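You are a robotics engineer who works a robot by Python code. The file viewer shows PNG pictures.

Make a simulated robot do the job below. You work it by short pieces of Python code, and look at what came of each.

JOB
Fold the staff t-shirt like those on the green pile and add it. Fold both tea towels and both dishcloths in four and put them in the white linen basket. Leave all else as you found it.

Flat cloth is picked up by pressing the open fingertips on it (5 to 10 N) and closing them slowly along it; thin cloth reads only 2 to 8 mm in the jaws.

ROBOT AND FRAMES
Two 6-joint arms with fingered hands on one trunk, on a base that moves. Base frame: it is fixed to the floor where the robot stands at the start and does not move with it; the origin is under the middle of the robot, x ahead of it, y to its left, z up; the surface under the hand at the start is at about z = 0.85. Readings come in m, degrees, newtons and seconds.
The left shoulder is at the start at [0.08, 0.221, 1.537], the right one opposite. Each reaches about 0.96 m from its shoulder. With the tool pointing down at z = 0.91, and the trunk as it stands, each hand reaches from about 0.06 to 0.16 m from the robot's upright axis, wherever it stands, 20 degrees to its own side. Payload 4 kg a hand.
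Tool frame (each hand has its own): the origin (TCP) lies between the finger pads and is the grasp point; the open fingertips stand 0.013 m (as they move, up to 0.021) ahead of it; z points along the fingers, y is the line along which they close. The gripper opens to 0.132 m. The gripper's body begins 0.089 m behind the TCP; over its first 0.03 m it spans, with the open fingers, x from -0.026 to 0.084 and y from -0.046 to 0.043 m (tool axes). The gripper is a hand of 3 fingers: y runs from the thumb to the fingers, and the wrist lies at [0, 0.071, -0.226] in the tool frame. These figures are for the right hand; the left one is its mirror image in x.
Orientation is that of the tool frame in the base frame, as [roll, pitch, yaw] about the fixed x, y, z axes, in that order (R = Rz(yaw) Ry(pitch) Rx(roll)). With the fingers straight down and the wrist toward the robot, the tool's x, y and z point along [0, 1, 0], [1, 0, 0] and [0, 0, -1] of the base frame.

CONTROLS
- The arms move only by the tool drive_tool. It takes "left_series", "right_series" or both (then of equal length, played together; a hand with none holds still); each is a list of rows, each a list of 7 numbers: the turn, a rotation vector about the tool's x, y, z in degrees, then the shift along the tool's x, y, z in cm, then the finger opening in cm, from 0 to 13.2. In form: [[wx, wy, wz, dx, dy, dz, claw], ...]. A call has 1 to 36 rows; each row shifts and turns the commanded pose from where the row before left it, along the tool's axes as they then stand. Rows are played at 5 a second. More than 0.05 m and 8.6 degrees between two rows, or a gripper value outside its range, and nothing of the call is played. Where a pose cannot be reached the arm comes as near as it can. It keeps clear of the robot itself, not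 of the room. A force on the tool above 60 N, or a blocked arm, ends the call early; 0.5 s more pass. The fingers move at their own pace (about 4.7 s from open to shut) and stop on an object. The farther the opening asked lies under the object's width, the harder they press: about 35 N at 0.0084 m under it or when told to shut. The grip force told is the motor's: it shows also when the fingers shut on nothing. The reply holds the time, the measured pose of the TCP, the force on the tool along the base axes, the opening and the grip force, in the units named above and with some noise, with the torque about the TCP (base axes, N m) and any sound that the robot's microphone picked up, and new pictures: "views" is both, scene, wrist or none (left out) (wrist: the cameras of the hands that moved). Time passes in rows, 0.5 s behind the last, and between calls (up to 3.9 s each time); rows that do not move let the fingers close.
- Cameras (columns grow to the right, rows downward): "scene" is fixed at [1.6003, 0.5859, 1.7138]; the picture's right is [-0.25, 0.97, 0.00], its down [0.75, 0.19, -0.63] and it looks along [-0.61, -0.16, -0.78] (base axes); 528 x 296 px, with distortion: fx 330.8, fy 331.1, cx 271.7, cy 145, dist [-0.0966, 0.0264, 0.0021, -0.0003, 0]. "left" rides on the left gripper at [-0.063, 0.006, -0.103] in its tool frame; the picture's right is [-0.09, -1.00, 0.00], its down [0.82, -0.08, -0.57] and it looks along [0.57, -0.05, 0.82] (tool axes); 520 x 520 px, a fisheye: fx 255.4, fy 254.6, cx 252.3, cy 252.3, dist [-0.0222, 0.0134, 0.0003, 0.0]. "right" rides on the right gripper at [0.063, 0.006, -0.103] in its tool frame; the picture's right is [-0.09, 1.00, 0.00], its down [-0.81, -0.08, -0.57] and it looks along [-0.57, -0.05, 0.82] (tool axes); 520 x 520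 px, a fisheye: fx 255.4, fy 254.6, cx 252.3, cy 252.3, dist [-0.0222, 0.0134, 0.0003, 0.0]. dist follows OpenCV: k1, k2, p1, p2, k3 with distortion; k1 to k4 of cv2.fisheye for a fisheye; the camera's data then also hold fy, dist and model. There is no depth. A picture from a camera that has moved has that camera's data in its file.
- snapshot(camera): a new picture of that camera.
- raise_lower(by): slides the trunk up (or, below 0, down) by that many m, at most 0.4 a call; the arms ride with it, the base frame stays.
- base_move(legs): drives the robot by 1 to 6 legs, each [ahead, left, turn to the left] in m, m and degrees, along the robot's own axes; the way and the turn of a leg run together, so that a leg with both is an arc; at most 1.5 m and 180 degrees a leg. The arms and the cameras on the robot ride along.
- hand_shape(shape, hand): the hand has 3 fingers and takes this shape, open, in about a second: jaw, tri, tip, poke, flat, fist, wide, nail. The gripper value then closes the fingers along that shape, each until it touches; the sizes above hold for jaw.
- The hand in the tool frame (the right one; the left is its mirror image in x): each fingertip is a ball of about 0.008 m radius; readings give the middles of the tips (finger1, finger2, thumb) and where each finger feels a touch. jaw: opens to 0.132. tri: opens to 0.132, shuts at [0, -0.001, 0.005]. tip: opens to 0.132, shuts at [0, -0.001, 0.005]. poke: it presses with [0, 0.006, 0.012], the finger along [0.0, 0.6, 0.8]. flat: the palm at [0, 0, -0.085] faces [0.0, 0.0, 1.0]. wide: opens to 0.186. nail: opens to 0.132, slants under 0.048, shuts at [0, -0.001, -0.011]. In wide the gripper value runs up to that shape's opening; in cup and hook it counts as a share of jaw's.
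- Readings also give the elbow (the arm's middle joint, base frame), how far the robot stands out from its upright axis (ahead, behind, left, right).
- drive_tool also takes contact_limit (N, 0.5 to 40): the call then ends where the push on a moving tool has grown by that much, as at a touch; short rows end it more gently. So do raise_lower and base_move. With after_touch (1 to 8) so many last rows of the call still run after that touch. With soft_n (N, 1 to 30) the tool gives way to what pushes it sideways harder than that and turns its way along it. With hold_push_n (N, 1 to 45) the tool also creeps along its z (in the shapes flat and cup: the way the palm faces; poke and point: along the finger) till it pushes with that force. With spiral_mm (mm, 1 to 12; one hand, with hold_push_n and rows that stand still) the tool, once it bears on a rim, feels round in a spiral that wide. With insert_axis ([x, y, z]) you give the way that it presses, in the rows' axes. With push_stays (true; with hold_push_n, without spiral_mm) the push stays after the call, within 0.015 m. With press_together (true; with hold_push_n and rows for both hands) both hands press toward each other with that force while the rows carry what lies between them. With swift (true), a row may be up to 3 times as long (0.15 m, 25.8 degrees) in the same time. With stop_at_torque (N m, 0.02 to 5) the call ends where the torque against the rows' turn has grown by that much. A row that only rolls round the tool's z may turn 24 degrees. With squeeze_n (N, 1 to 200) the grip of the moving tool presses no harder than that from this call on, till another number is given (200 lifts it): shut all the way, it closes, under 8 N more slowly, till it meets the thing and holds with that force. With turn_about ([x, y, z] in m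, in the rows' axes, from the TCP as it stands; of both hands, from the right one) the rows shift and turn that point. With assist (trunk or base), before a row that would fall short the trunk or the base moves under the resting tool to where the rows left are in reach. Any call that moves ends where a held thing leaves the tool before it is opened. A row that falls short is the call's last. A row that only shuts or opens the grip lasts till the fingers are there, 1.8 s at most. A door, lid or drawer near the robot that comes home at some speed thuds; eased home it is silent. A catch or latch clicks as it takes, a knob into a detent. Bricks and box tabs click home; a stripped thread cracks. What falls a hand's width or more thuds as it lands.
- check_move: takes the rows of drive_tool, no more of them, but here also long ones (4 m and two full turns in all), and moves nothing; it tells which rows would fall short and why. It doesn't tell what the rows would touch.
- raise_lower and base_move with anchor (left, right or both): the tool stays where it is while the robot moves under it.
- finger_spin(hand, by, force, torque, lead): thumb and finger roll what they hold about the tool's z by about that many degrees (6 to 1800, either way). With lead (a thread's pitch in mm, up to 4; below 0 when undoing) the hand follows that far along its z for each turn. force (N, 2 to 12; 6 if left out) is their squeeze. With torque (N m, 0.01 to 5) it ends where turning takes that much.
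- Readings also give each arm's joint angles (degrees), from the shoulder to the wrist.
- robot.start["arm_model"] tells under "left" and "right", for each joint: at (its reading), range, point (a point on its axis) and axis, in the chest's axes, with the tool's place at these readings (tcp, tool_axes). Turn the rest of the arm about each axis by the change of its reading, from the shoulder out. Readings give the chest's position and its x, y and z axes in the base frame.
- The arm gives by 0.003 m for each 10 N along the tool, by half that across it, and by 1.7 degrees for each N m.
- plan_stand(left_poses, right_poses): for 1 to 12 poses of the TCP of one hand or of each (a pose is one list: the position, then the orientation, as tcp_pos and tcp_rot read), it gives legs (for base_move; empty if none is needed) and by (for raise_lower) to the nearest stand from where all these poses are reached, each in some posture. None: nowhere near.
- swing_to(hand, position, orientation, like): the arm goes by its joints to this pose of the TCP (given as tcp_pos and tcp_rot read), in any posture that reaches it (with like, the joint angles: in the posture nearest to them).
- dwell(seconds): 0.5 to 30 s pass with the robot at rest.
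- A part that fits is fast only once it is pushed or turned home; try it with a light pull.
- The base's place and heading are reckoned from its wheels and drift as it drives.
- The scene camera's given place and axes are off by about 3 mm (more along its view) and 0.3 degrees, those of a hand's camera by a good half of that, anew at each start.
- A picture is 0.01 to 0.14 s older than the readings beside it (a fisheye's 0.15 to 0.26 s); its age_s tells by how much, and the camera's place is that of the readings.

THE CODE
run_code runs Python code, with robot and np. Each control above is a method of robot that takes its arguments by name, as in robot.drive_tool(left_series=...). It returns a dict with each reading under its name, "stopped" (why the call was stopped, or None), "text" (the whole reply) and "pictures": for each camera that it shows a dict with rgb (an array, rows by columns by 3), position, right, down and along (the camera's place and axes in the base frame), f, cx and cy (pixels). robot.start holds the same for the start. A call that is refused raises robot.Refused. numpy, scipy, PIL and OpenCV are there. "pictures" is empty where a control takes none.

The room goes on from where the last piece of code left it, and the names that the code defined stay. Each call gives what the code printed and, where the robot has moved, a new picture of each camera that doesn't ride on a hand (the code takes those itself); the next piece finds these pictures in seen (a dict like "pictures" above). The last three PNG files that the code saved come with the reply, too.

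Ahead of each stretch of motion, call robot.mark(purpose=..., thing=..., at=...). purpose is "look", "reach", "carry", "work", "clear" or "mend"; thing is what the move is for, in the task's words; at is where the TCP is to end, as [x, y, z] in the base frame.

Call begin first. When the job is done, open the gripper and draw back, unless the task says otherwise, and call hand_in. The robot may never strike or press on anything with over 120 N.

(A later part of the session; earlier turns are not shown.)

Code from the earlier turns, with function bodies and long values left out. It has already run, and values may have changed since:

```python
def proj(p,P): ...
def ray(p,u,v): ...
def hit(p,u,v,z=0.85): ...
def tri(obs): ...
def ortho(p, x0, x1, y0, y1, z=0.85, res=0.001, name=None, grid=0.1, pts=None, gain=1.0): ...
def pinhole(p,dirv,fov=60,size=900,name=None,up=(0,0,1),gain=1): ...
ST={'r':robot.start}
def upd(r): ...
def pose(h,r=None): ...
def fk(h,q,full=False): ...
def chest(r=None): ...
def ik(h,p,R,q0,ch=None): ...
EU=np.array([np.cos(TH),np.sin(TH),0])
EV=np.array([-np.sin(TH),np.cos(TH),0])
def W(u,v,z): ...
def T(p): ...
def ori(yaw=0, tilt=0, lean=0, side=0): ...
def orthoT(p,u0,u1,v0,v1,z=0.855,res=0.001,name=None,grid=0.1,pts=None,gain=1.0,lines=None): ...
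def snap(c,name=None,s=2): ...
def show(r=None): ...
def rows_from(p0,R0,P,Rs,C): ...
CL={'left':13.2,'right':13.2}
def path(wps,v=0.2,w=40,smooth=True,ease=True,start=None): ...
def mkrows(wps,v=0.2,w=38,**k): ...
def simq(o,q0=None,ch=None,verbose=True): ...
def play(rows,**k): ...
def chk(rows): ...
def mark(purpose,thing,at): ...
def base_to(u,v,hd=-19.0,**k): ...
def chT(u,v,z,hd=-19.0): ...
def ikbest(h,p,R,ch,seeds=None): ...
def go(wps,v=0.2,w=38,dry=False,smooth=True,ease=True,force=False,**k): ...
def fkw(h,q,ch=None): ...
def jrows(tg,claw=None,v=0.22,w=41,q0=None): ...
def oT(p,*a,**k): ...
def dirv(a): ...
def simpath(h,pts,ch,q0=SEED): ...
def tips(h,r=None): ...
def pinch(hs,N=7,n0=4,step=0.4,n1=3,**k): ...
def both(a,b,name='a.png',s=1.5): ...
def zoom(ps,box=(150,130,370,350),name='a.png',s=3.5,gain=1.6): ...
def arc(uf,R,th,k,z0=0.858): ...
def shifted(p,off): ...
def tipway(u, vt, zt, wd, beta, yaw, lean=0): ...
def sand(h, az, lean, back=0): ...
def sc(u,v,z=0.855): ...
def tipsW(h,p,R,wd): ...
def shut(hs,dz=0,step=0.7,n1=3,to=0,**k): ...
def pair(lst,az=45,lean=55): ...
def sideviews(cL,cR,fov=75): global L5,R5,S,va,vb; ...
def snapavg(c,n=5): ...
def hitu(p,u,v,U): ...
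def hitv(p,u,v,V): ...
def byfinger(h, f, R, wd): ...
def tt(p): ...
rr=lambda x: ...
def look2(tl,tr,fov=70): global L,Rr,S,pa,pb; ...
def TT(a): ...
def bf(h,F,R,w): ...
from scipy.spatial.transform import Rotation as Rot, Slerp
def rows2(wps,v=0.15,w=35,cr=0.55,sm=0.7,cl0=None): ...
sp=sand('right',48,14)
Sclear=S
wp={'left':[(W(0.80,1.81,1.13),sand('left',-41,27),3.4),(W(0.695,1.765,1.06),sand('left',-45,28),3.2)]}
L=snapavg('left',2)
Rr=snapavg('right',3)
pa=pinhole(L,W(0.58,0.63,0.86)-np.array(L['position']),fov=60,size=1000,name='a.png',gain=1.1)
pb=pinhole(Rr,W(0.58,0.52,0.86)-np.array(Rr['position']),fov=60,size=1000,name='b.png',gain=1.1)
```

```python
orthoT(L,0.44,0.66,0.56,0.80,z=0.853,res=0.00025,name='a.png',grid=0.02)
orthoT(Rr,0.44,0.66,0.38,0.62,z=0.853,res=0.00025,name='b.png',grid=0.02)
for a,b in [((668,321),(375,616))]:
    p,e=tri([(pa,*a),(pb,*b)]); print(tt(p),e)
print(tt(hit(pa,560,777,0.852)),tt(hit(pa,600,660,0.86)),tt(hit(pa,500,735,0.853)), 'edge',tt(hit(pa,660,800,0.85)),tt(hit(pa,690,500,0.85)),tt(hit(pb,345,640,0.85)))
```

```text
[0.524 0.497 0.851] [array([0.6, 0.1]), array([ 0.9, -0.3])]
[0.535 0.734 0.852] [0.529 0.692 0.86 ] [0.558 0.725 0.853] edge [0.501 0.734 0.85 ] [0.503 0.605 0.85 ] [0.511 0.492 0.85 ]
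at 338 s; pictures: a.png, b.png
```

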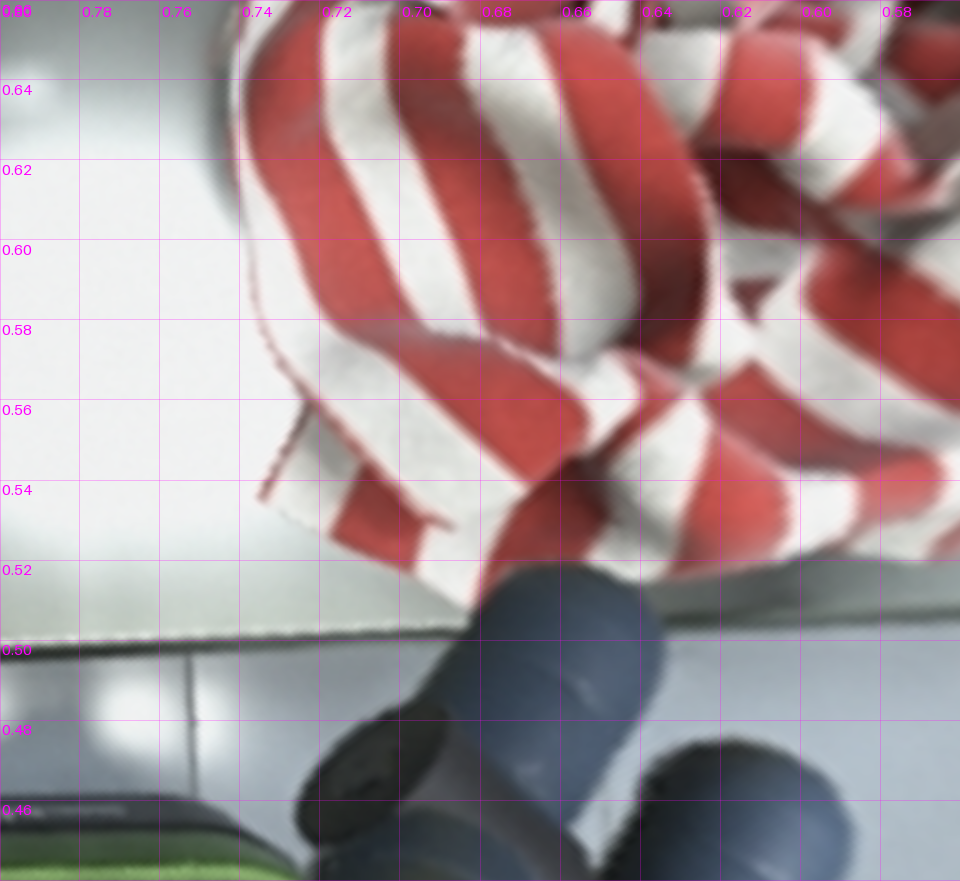

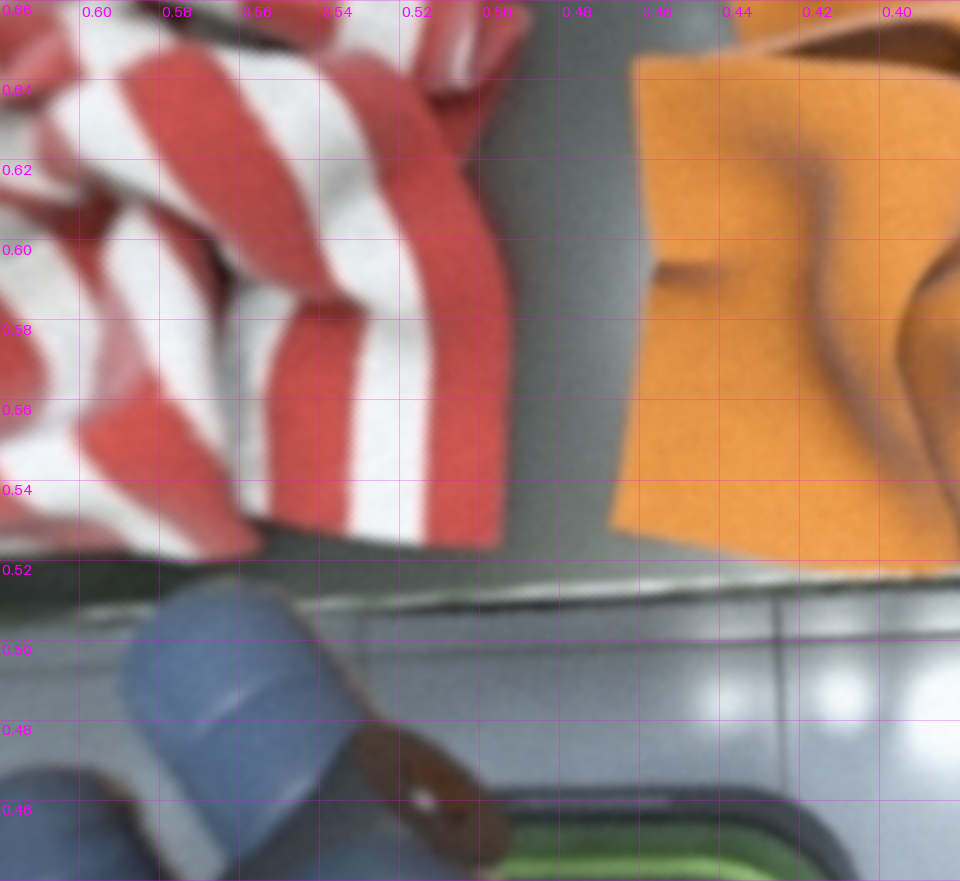

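```python
orthoT(Sclear,0.44,0.84,0.36,0.80,z=0.852,res=0.0005,name='c.png',grid=0.02)
orthoT(L,0.44,0.84,0.36,0.80,z=0.852,res=0.0005,name='a.png',grid=0.02)
orthoT(Rr,0.44,0.84,0.36,0.80,z=0.852,res=0.0005,name='b.png',grid=0.02)
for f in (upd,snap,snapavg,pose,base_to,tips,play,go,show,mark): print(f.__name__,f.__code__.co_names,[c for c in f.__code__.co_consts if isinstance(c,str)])
```

```text
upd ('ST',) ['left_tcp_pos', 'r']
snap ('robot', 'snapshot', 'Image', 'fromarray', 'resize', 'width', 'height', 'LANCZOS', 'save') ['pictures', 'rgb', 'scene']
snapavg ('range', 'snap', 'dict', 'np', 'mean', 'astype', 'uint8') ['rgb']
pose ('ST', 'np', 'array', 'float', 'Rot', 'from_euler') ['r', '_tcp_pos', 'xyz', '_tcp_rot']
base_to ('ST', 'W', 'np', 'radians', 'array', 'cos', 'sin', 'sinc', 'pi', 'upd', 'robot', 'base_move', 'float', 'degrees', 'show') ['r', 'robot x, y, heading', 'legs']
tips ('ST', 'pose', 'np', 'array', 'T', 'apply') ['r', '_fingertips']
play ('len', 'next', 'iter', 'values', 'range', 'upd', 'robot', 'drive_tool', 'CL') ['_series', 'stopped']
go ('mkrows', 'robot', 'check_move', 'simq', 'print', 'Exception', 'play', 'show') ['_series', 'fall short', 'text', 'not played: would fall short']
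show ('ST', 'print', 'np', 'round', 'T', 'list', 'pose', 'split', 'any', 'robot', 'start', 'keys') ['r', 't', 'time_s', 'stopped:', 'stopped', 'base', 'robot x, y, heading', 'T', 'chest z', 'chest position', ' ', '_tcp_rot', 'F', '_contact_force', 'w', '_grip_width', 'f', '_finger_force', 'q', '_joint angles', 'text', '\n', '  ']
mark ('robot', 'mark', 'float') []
at 338 s; pictures: c.png, a.png, b.png
```

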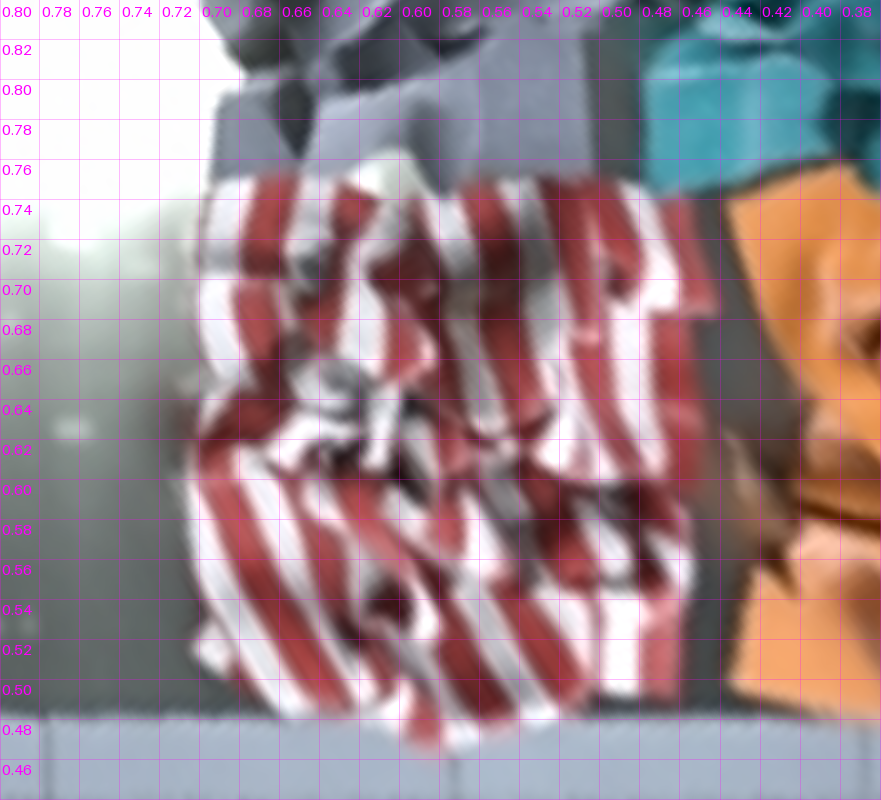

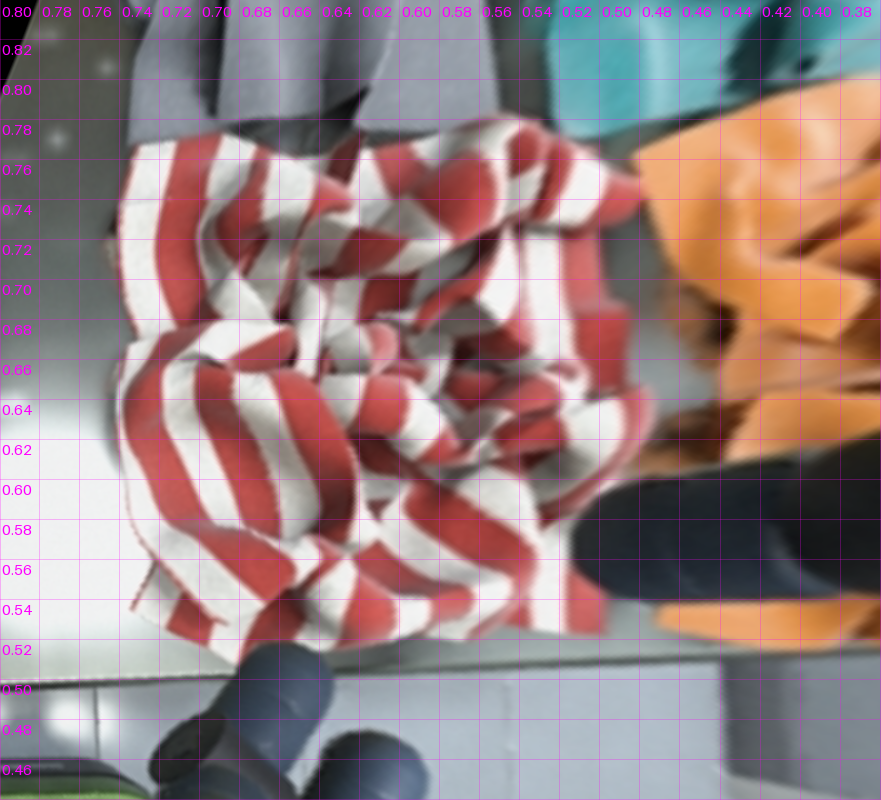

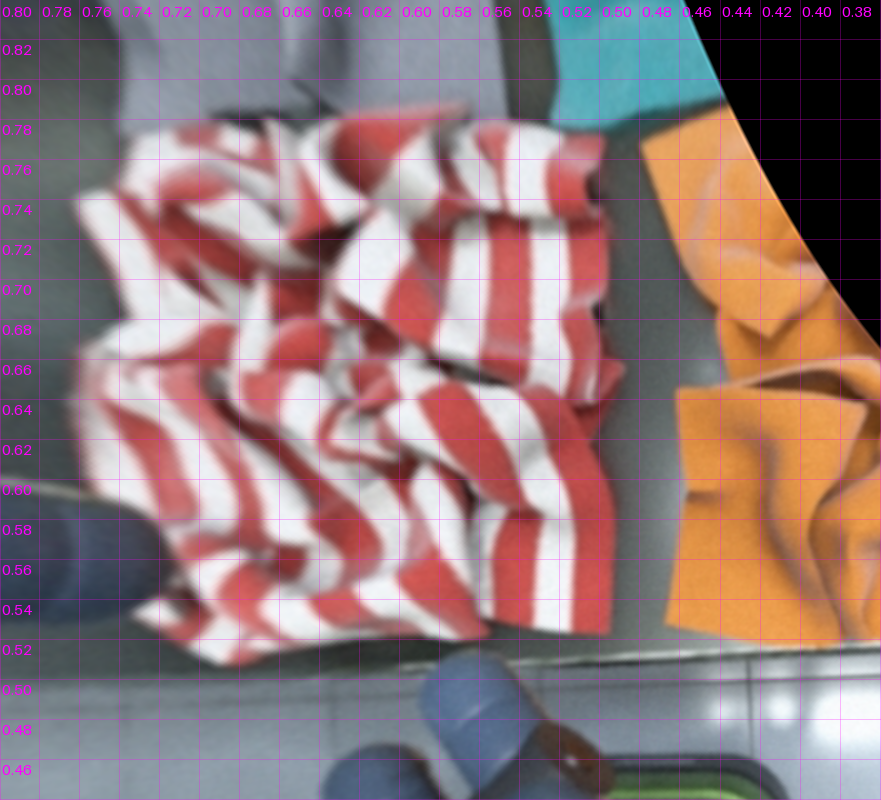

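```python
def px2T(x,y,u1=0.84,v1=0.80,res=0.0005): return (u1-y*res, v1-x*res)
cs=[((681,700),(609,632)),((730,688),(662,622)),((193,650),(132,611)),((725,203),(638,150)),((648,195),(555,138)),((210,182),(125,140))]
GG={'th':0.0,'t':np.zeros(2)}
def fitG(true_pts,cur_pts):
    A=np.array([W(*p,0)[:2] for p in cur_pts]); B=np.array([W(*p,0)[:2] for p in true_pts])
    a=A-A.mean(0); b=B-B.mean(0)
    th=np.arctan2((a[:,0]*b[:,1]-a[:,1]*b[:,0]).sum(),(a*b).sum())
    Rm=np.array([[np.cos(th),-np.sin(th)],[np.sin(th),np.cos(th)]]); t=B.mean(0)-Rm@A.mean(0)
    print('th',np.degrees(th),'res',np.round((A@Rm.T+t-B)*1000,1).tolist())
    return th,t
th,t=fitG([px2T(*c[0]) for c in cs],[px2T(*c[1]) for c in cs])
def addG(th,t):
    Rm=np.array([[np.cos(th),-np.sin(th)],[np.sin(th),np.cos(th)]])
    GG['th']+=th; GG['t']=Rm@GG['t']+t
    upd(ST['raw'])
def GR(): return Rot.from_euler('z',GG['th'])
def Gp(p): return GR().apply(np.asarray(p,float))+np.array([*GG['t'],0])
def Gcam(c):
    c=dict(c); c['position']=Gp(c['position']).tolist()
    for k in ('right','down','along'): c[k]=GR().apply(np.asarray(c[k],float)).tolist()
    return c
ST['raw']=ST['r']
def upd(r):
    if 'left_tcp_pos' in r:
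        if r.get('_conv'): 
            ST['r']=r; return r
        ST['raw']=r
        q=dict(r); q['_conv']=True
        for h in ('left','right'):
            q[h+'_tcp_pos']=Gp(r[h+'_tcp_pos']).tolist()
            q[h+'_tcp_rot']=np.round((GR()*Rot.from_euler('xyz',r[h+'_tcp_rot'],degrees=True)).as_euler('xyz',degrees=True),2).tolist()
            if h+'_elbow' in r: q[h+'_elbow']=Gp(r[h+'_elbow']).tolist()
        x,y,hd=r['robot x, y, heading']; p=Gp([x,y,0]); q['robot x, y, heading']=[round(float(p[0]),4),round(float(p[1]),4),round(float(hd+np.degrees(GG['th'])),2)]
        q['chest position']=Gp(r['chest position']).tolist()
        q['chest axes']=[GR().apply(np.asarray(a,float)).tolist() for a in np.array(r['chest axes']).reshape(3,3)]
        ST['r']=q; return q
    return r
print(ST['raw']['chest axes'], ST['raw']['left_fingertips'])
_snap0=snap
def snap(c,name=None):
    p=_snap0(c,name) if name else _snap0(c)
    return p if c=='scene' else Gcam(p)
addG(th,t); show(ST['r']); print(tips('left'))
L=snapavg('left',2); Rr=snapavg('right',3)
orthoT(L,0.44,0.64,0.60,0.80,z=0.853,res=0.00025,name='a.png',grid=0.02)
orthoT(Rr,0.44,0.64,0.38,0.58,z=0.853,res=0.00025,name='b.png',grid=0.02)
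```

```text
th -2.43788144660247 res [[4.4, 1.2], [1.6, -0.2], [-1.8, -3.2], [-4.4, 1.3], [0.0, 2.7], [0.2, -1.8]]
[[0.9499, -0.3124, -0.0019], [0.3124, 0.9499, -0.0006], [0.002, 0.0, 1.0]] [[-0.0119, 0.024, 0.0052], [0.0116, 0.0233, 0.0063], [0.0001, -0.0253, 0.0038]]
t 337.6 stopped: None base [0.2185, 0.6143, -20.54] T [0.007 0.652] chest z 1.3842
  left [0.5079 0.7196 1.0595] [-152.0, 0.0, -155.64] F [1.4, 0.9, -1.4] w 0.0331 f 0.1 q [-3.8, -0.7, 0.0, 136.2, 38.8, -77.1, 151.7]
  right [0.4955 0.4439 1.0614] [-152.4, -0.2, -65.34] F [0.7, 0.3, -1.6] w 0.0326 f 0.1 q [17.3, 1.0, 0.0, 134.9, 55.2, -88.6, 141.6]
[[0.5037106  0.74138088 1.04364136]
 [0.48740374 0.72442142 1.04299874]
 [0.52442105 0.70197161 1.06802243]]
at 338 s; pictures: a.png, b.png
```

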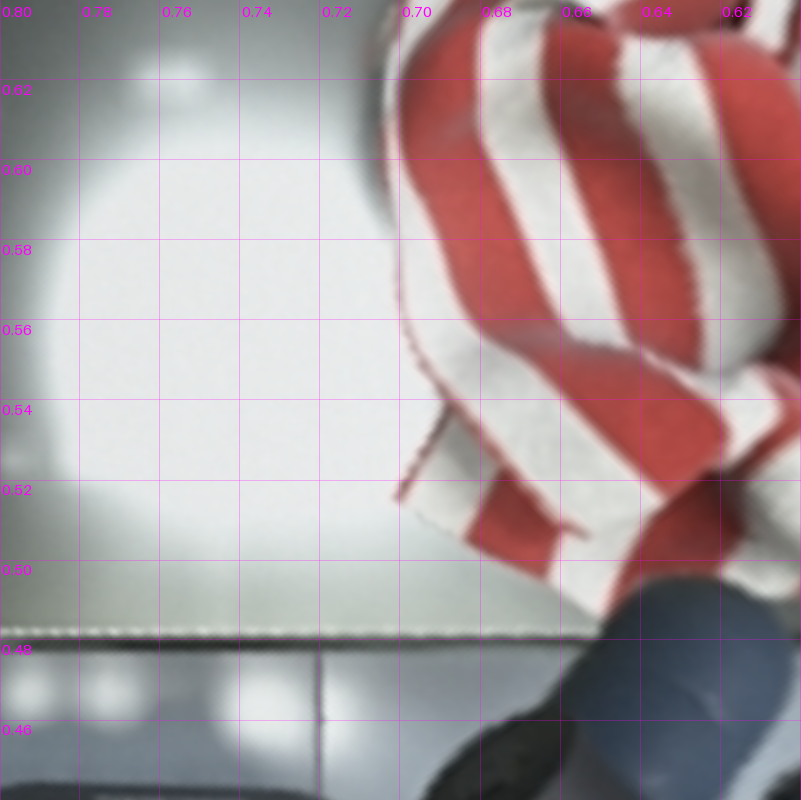

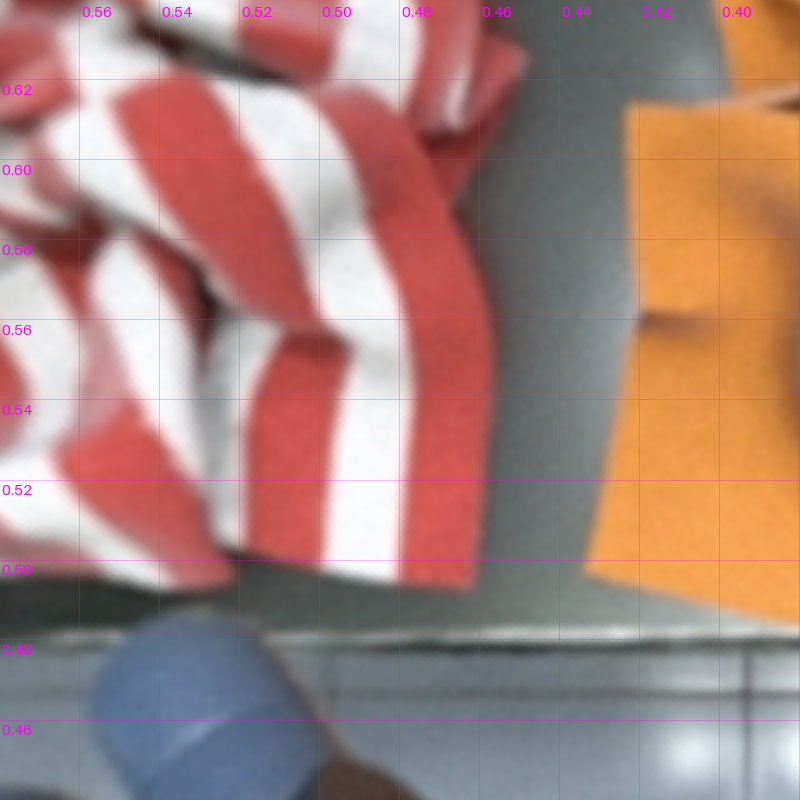

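```python
def bythumb(h,f,R,wd):
    return (W(*f)-R.apply([0,-(wd/200+0.0085),0.004]),R,wd)
oL=sand('left',-37,14); oR=ori(-135)
print(np.round(sand('left',-45,0).as_matrix()-ori(135).as_matrix(),3))
tL=bythumb('left',(0.5195,0.6865,0.868),oL,6.0)
tR=byfinger('right',(0.508,0.476,0.875),oR,3.0)
print(TT(tipsW('left',*tL)),TT(tipsW('right',*tR)))
wp={'left':[(tL[0]+[0,0,0.07],sand('left',-40,18),5.6),tL],'right':[(tR[0]+[0,0,0.07],sand('right',45,8),3.0),tR]}
rws=rows2(wp,v=[0.15,0.1]); c=chk(rws); simq(rws) if False else None
go(wp,dry=True)
```

```text
[[-0. -0.  0.]
 [-0.  0.  0.]
 [ 0.  0. -0.]]
[[0.467, 0.741, 0.849], [0.453, 0.722, 0.849], [0.52, 0.687, 0.868]] [[0.516, 0.468, 0.875], [0.5, 0.484, 0.875], [0.541, 0.509, 0.876]]
every row is in reach
left fingertips at the last pose, as now bent (base frame): [[0.719, 0.561, 0.852], [0.7, 0.547, 0.852], [0.738, 0.516, 0.864]]
right fingertips at the last pose, as now bent (base frame): [[0.679, 0.297, 0.875], [0.668, 0.318, 0.875], [0.716, 0.331, 0.876]]
left n 6 worst 0.0 qend [-14. -10.   0. 115.  21. -55. 155.] min [-14. -10.   0. 115.  21. -75. 151.] max [ -5.  -2.   0. 134.  36. -55. 155.]
right n 6 worst 0.0 qend [ -4.   4.   0. 107.  26. -81. 140.] min [ -4.   2.   0. 107.  26. -88. 140.] max [ 13.   4.   0. 132.  51. -81. 143.]
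every row is in reach
left fingertips at the last pose, as now bent (base frame): [[0.719, 0.561, 0.852], [0.7, 0.547, 0.852], [0.738, 0.516, 0.865]]
right fingertips at the last pose, as now bent (base frame): [[0.679, 0.297, 0.875], [0.668, 0.318, 0.875], [0.716, 0.331, 0.876]]
at 338 s; pictures: scene
```

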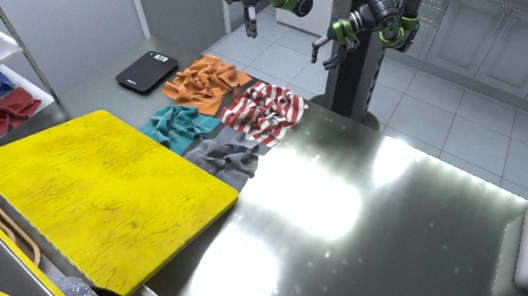

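```python
mark('reach','red and white tea towel',tL[0])
r=play(rws); show(r)
def look(tl,tr,fov=70,gain=1.1,size=900):
    global L,Rr,pa,pb
    L=snap('left'); Rr=snap('right')
    pa=pinhole(L,W(*tl)-np.array(L['position']),fov=fov,size=size,name='a.png',gain=gain)
    pb=pinhole(Rr,W(*tr)-np.array(Rr['position']),fov=fov,size=size,name='b.png',gain=gain)
look((0.52,0.68,0.86),(0.52,0.49,0.86))
print(tips('left'),tips('right'))
```

```text
t 340.0 stopped: None base [0.2184, 0.6142, -20.54] T [0.007 0.652] chest z 1.3842
  left [0.4884 0.7085 0.8622] [-166.1, -0.2, -146.14] F [1.0, 1.1, -0.4] w 0.0593 f 0.0 q [-14.6, -10.3, 0.0, 116.1, 20.6, -55.5, 155.4]
  right [0.5244 0.4926 0.8792] [179.9, 0.2, -64.04] F [-1.0, 0.2, -0.2] w 0.0295 f 0.0 q [-3.7, 3.9, 0.0, 108.1, 26.2, -81.5, 140.5]
   ["left joints allow a turn about the tool's z of: [90.0, -10.0]", "right joints allow a turn about the tool's z of: [30.0, -60.0]"]
[[0.46777178 0.73901038 0.84880481]
 [0.45253912 0.72119069 0.84823494]
 [0.51971654 0.68519954 0.86785409]] [[0.51682402 0.46761378 0.87359725]
 [0.4999362  0.48523256 0.87358155]
 [0.54146749 0.50959649 0.87545797]]
at 340 s; pictures: scene, a.png, b.png
```

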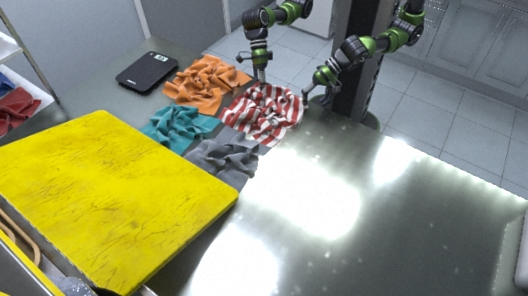

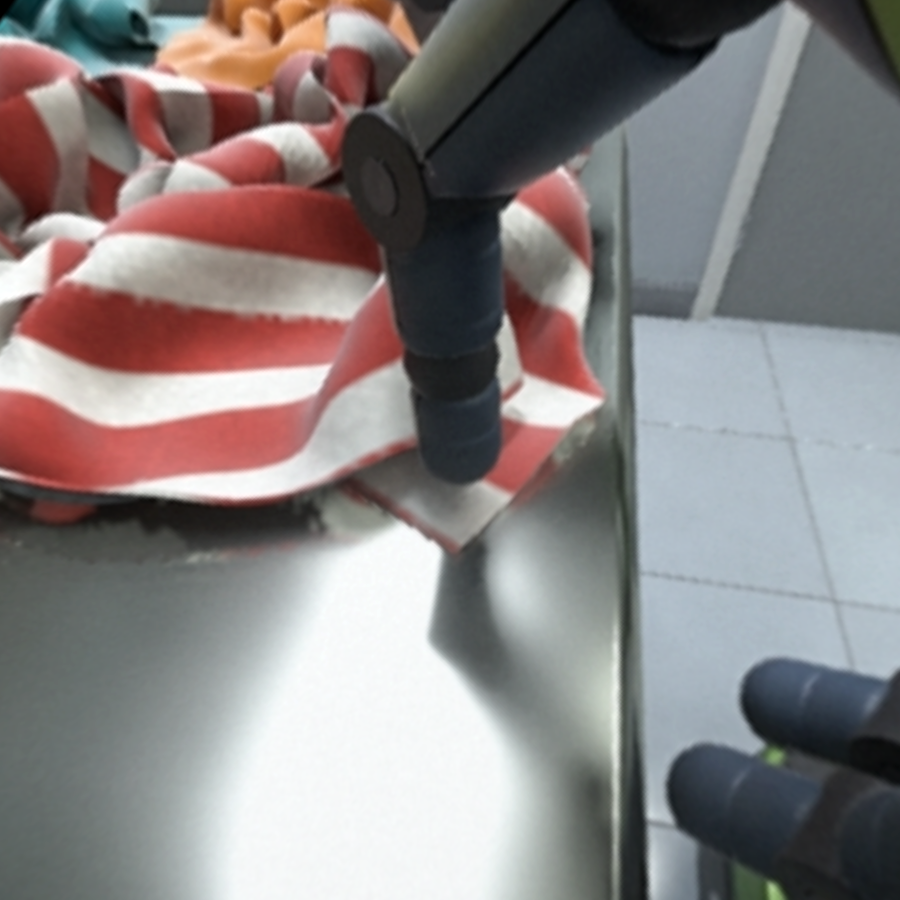

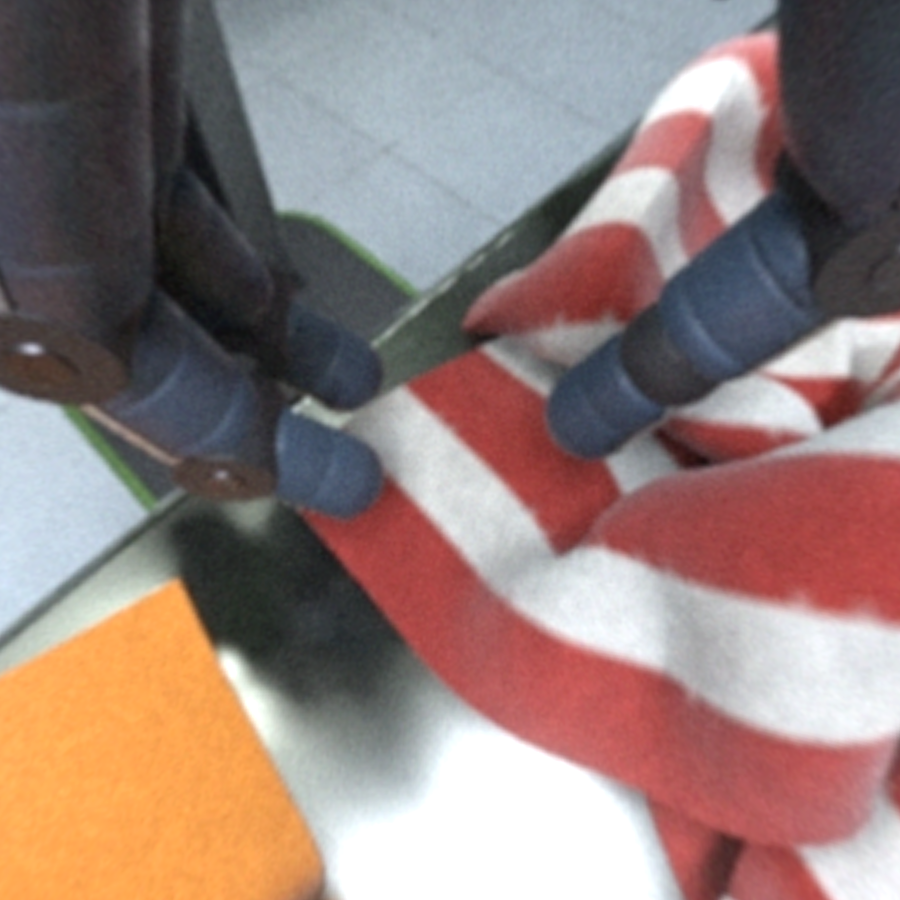

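```python
def wrows(h,deltas,claw):
    R=pose(h)[1]; out=[]
    for i,d in enumerate(deltas):
        dw=d[0]*EU+d[1]*EV+np.array([0,0,d[2]])
        c=claw[i] if hasattr(claw,'__len__') else claw
        out.append([0,0,0,*map(float,R.inv().apply(dw)*100),float(c)])
    return out
ds=[(0,0,-0.004),(0,0,-0.003),(0,0,0),(0,0,0)]+[(-0.0015,0.005,0),(-0.003,0.009,0),(-0.003,0.011,0),(-0.003,0.011,0),(-0.002,0.011,0),(-0.001,0.008,0),(0,0.004,0)]
mark('work','red and white tea towel',W(0.475,0.767,0.853))
r=play({'left':wrows('left',ds,6.0)},hold_push_n=3.5); show(r)
look((0.53,0.71,0.86),(0.52,0.49,0.86))
print(tips('left'))
orthoT(L,0.44,0.64,0.60,0.80,z=0.853,res=0.00025,name='b.png',grid=0.02)
```

```text
t 342.6 stopped: None base [0.2184, 0.6142, -20.54] T [0.007 0.652] chest z 1.3842
  left [0.4782 0.7655 0.8528] [-165.0, -0.1, -146.24] F [1.1, -0.6, 8.4] w 0.0598 f 0.0 q [-3.8, -14.2, 0.0, 117.5, 31.1, -56.8, 142.2]
  right [0.5244 0.4917 0.8797] [180.0, 0.1, -64.14] F [-0.9, -0.3, -0.1] w 0.0295 f 0.0 q [-3.6, 4.0, 0.0, 108.0, 26.3, -81.5, 140.4]
   ["left joints allow a turn about the tool's z of: [90.0, -20.0]"]
[[0.45788729 0.79587218 0.83875969]
 [0.44263431 0.77807216 0.83812252]
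 [0.50941809 0.74217535 0.85920394]]
at 343 s; pictures: scene, a.png, b.png
```

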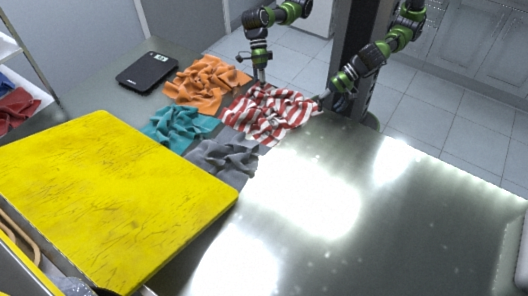

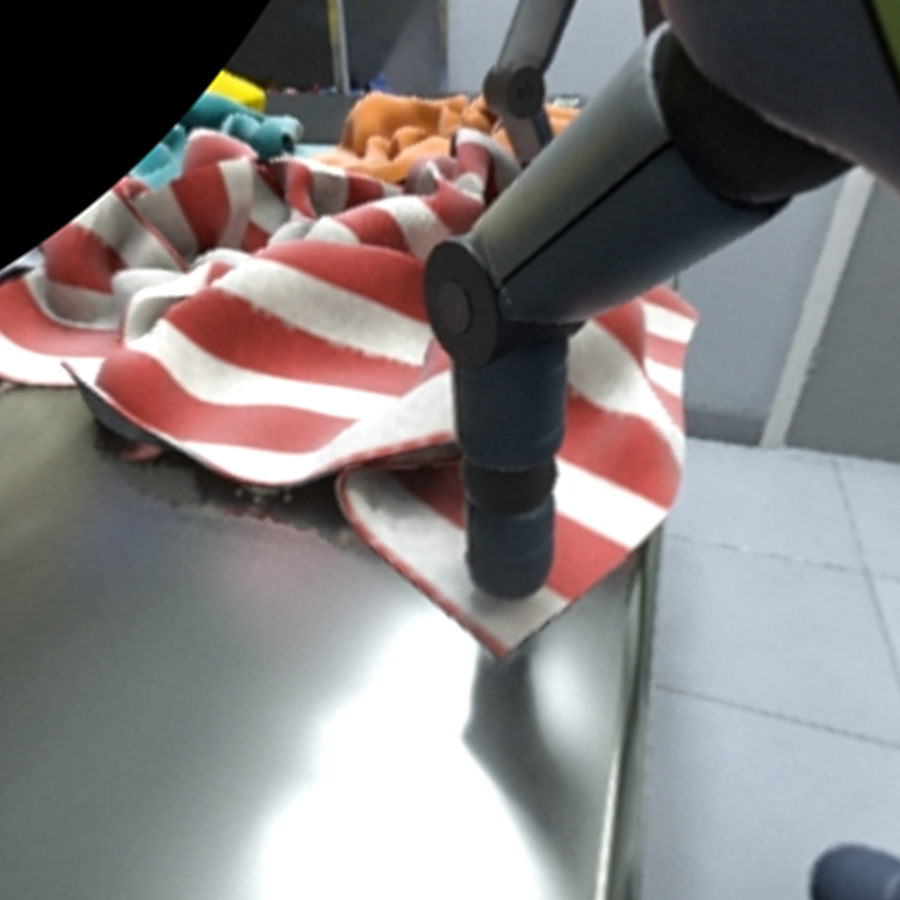

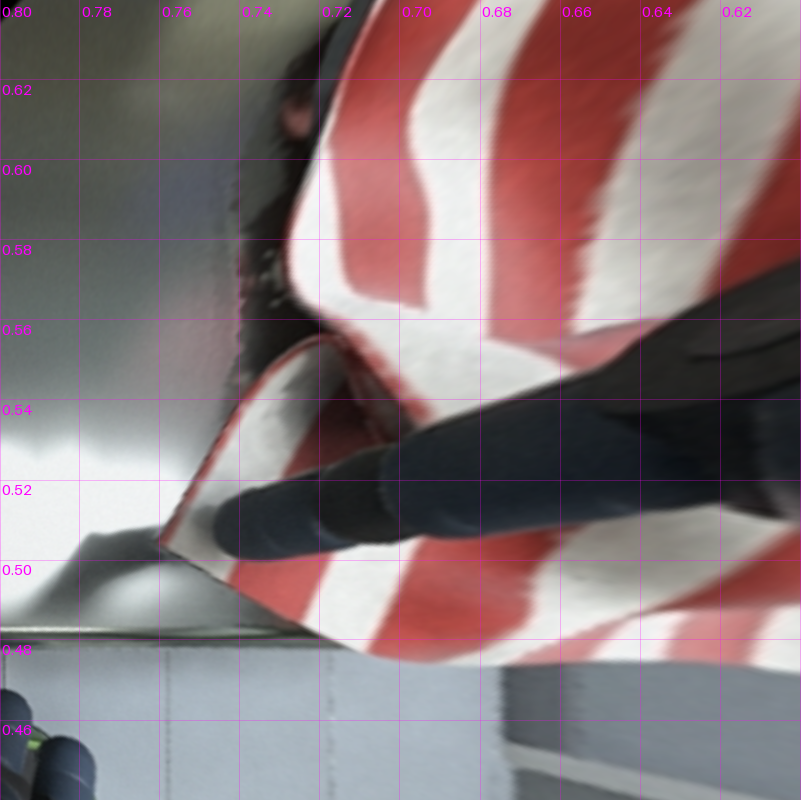

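```python
oL=ori(106)
tL=byfinger('left',(0.509,0.741,0.866),oL,2.7)
tR=byfinger('right',(0.508,0.476,0.866),oR,2.8)
pL,RL=pose('left'); pR,RR=pose('right')
wp={'left':[(pL+[0,0,0.022],sand('left',-42,7),5.0),(0.4*pL+0.6*tL[0]+[0,0,0.018],ori(116),3.6),tL],'right':[(pR,oR,3.0),(pR+[0,0,-0.003],oR,3.0),tR]}
print(TT(tipsW('left',*wp['left'][0])),TT(tipsW('left',*wp['left'][1])),TT(tipsW('left',*tL)))
rws=rows2(wp,v=0.08,sm=0.5)
mark('reach','red and white tea towel',tL[0])
r=play(rws); show(r)
look((0.52,0.71,0.86),(0.52,0.49,0.86))
print(tips('left'),tips('right'))
```

```text
[[0.462, 0.796, 0.866], [0.446, 0.778, 0.866], [0.503, 0.743, 0.875]] [[0.499, 0.767, 0.877], [0.478, 0.757, 0.877], [0.512, 0.714, 0.877]] [[0.521, 0.744, 0.866], [0.497, 0.738, 0.866], [0.521, 0.699, 0.867]]
t 345.5 stopped: None base [0.2184, 0.6142, -20.54] T [0.007 0.652] chest z 1.3842
  left [0.5138 0.7217 0.8649] [179.1, -0.4, 177.06] F [-0.5, 0.9, 5.1] w 0.0276 f 0.0 q [-9.9, 6.0, 0.0, 103.3, 34.2, -89.1, 123.4]
  right [0.5235 0.4922 0.8706] [180.0, 0.1, -64.14] F [-0.3, -0.1, -0.1] w 0.0276 f 0.1 q [-3.7, 3.4, 0.0, 107.2, 26.4, -80.1, 139.8]
   ['left_touch: [-, -, [-0.0028, -0.0242, 0.0139]]', "left joints allow a turn about the tool's z of: [40.0, -40.0]", "right joints allow a turn about the tool's z of: [30.0, -60.0]"]
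[[0.51877461 0.74613711 0.86066523]
 [0.49683562 0.73847524 0.86040684]
 [0.52009684 0.69959355 0.85993785]] [[0.51614741 0.46738692 0.86497837]
 [0.49971524 0.48460843 0.8661199 ]
 [0.53880646 0.508129   0.86720088]]
at 346 s; pictures: scene, a.png, b.png
```

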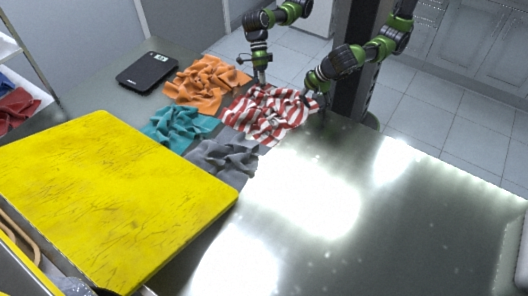

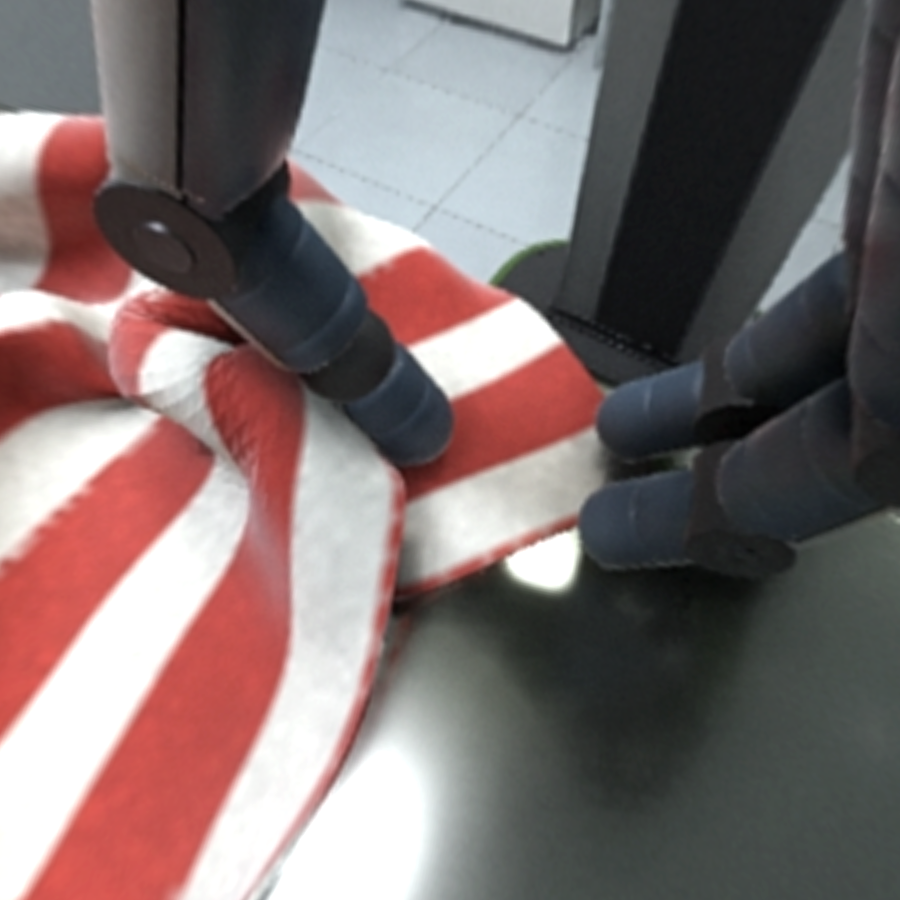

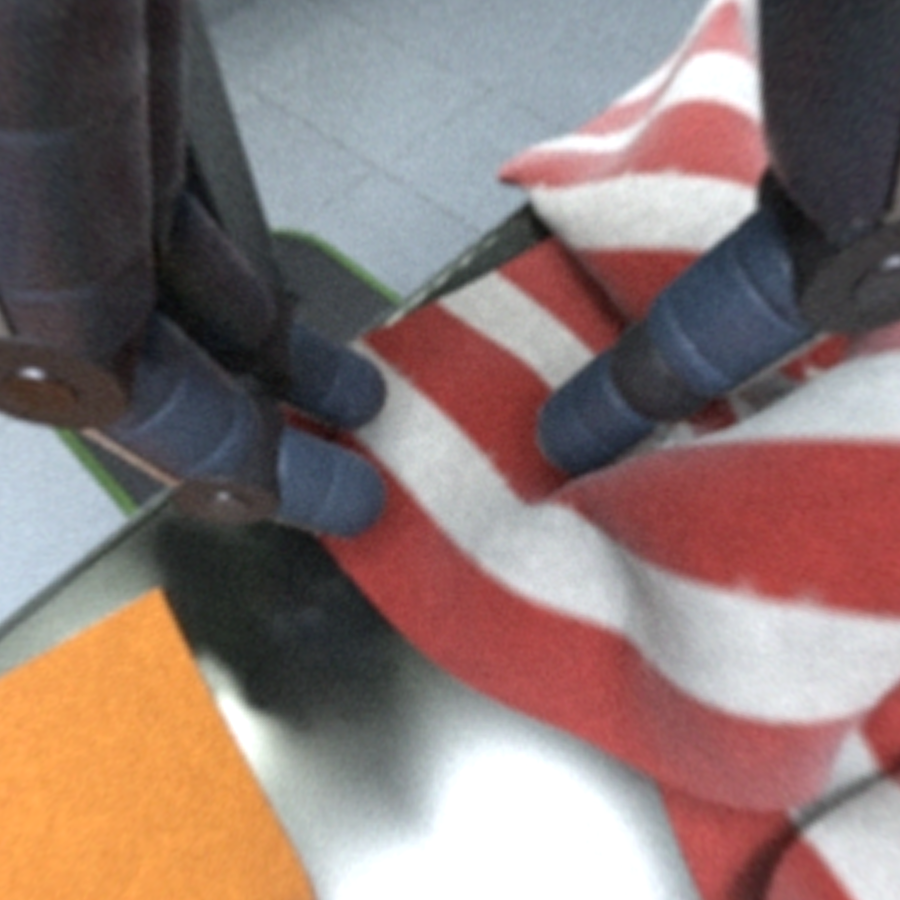

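```python
tl=tips('left'); tr=tips('right')
orthoT(L,0.46,0.58,0.66,0.78,z=0.853,res=0.00015,name='a.png',grid=0.01,pts=[W(t[0],t[1],0.853) for t in tl])
orthoT(Rr,0.46,0.58,0.43,0.55,z=0.853,res=0.00015,name='b.png',grid=0.01,pts=[W(t[0],t[1],0.853) for t in tr])
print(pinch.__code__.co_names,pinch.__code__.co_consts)
```

```text
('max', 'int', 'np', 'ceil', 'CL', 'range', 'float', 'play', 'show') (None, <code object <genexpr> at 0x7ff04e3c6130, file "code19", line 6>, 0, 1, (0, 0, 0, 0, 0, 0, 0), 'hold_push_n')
at 346 s; pictures: a.png, b.png
```

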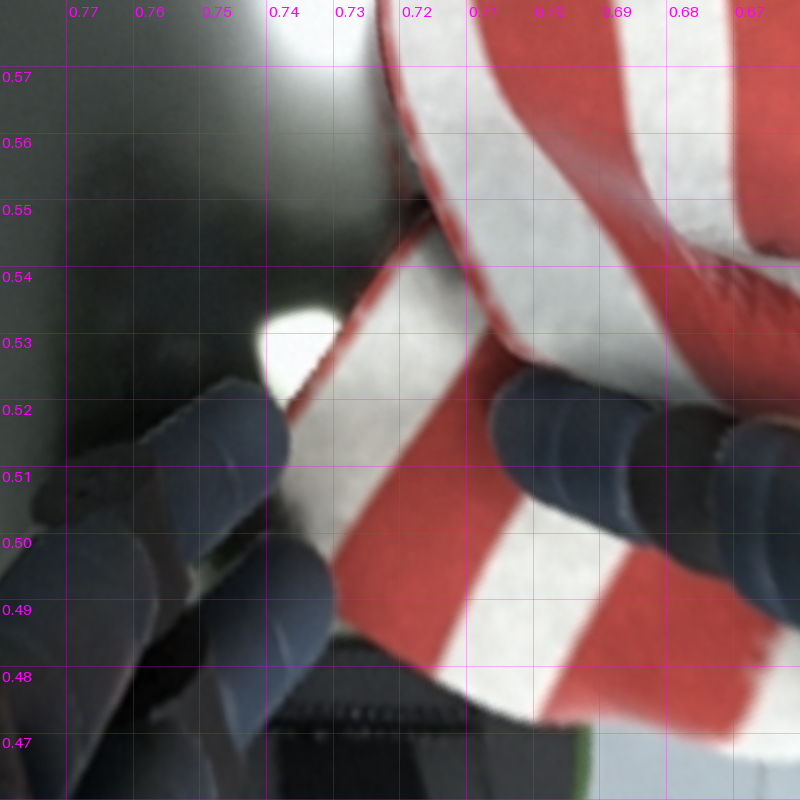

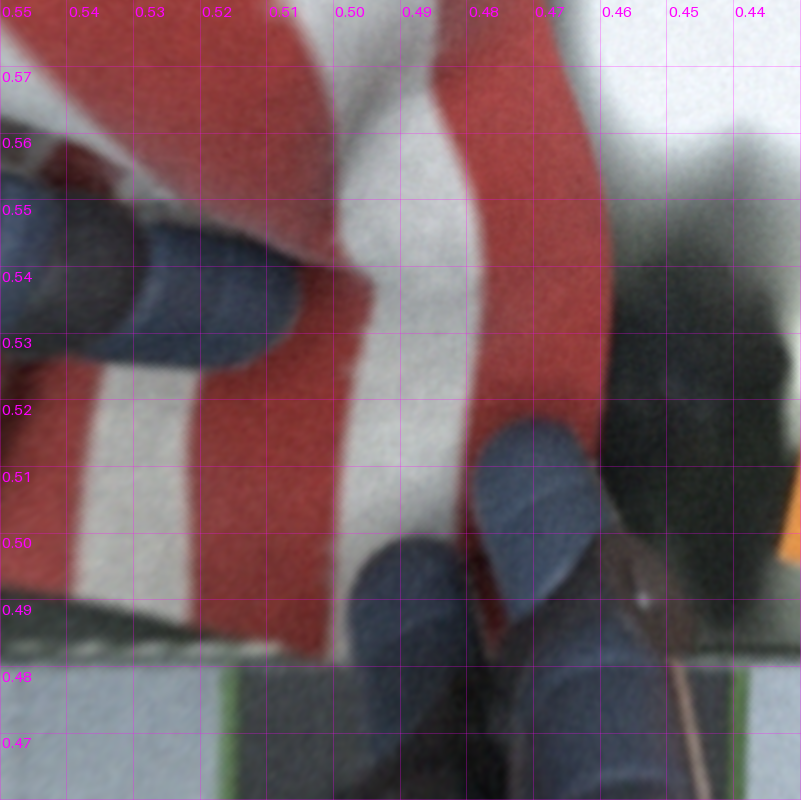

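```python
def pinch2(hs,N=7,pre=None,n0=3,step=0.4,n1=3):
    n=max(int(np.ceil(CL[h]/step)) for h in hs)
    rows={}
    for h in hs:
        d=(pre or {}).get(h,(0,0,0))
        rows[h]=wrows(h,[tuple(np.array(d)/2)]*2+[(0,0,0)]*(n0-1),CL[h])
        rows[h]+=[[0,0,0,0,0,0,float(max(0,CL[h]*(1-(i+1)/n)))] for i in range(n)]+[[0,0,0,0,0,0,0]]*n1
    r=play(rows,hold_push_n=N); show(r); return r
mark('reach','red and white tea towel',W(0.515,0.60,0.865))
r=pinch2(['left','right'],pre={'right':(-0.008,-0.001,-0.002)})
look((0.515,0.72,0.865),(0.515,0.49,0.865),fov=55)
```

```text
t 352.3 stopped: None base [0.2184, 0.6142, -20.54] T [0.007 0.652] chest z 1.3843
  left [0.5135 0.7223 0.8603] [179.0, -0.5, 177.06] F [-0.4, 1.4, 6.1] w 0.0 f 34.8 q [-9.9, 5.9, 0.0, 102.5, 34.1, -88.4, 123.0]
  right [0.5158 0.4913 0.8631] [-180.0, 0.0, -64.14] F [-0.2, 0.5, 7.1] w 0.0086 f 34.8 q [-3.5, 2.0, 0.0, 107.4, 26.5, -79.0, 139.1]
   ['left_mean force: [0.27, 1.16, 6.19]', 'right_mean force: [-0.39, -0.18, 6.69]', "left joints allow a turn about the tool's z of: [40.0, -40.0]", "right joints allow a turn about the tool's z of: [30.0, -60.0]"]
at 353 s; pictures: scene, a.png, b.png
```

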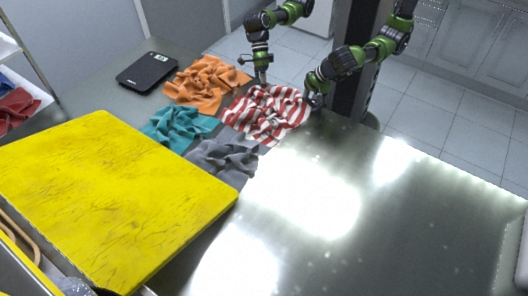

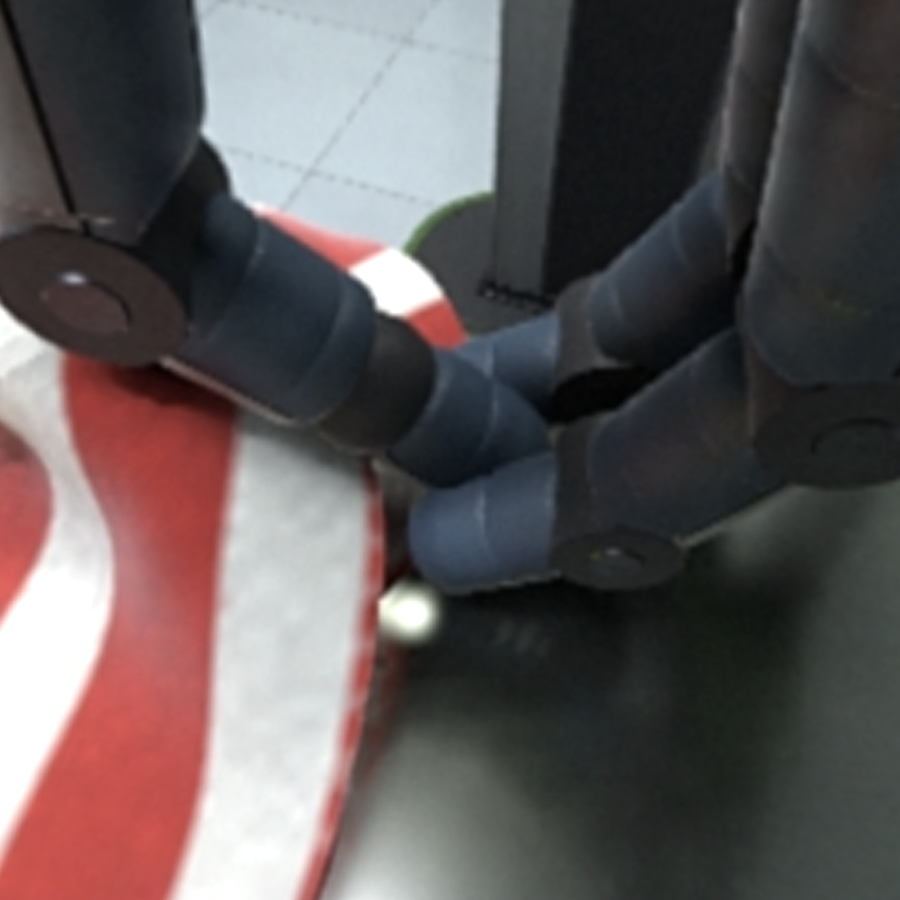

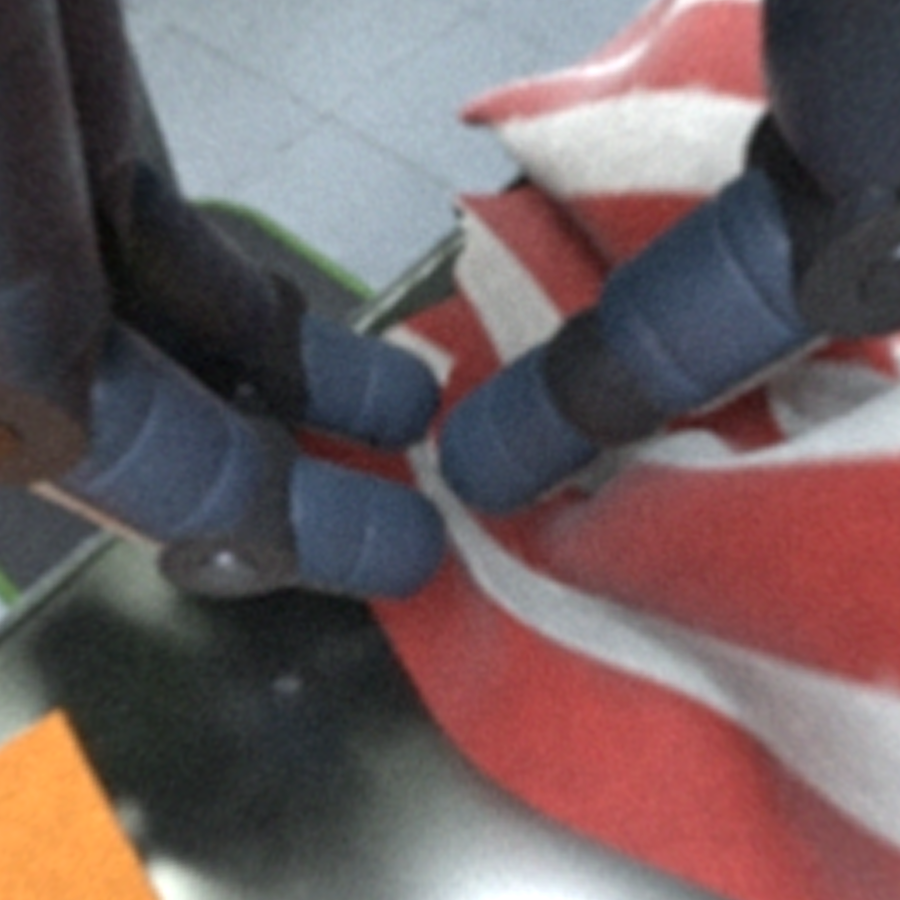

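```python
tl=tips('left'); print(tl)
S=snapavg('scene',4)
pinhole(S,W(0.52,0.70,0.86)-np.array(S['position']),fov=10,size=800,name='c.png',gain=1.0)
orthoT(L,0.44,0.62,0.62,0.80,z=0.853,res=0.0002,name='a.png',grid=0.02,gain=1.5)
pinhole(Rr,W(0.51,0.70,0.86)-np.array(Rr['position']),fov=35,size=800,name='b.png',gain=1.2)
```

```text
[[0.52581325 0.72572946 0.85958667]
 [0.50234275 0.71761839 0.85988038]
 [0.51307104 0.72379188 0.86182764]]
at 353 s; pictures: c.png, a.png, b.png
```

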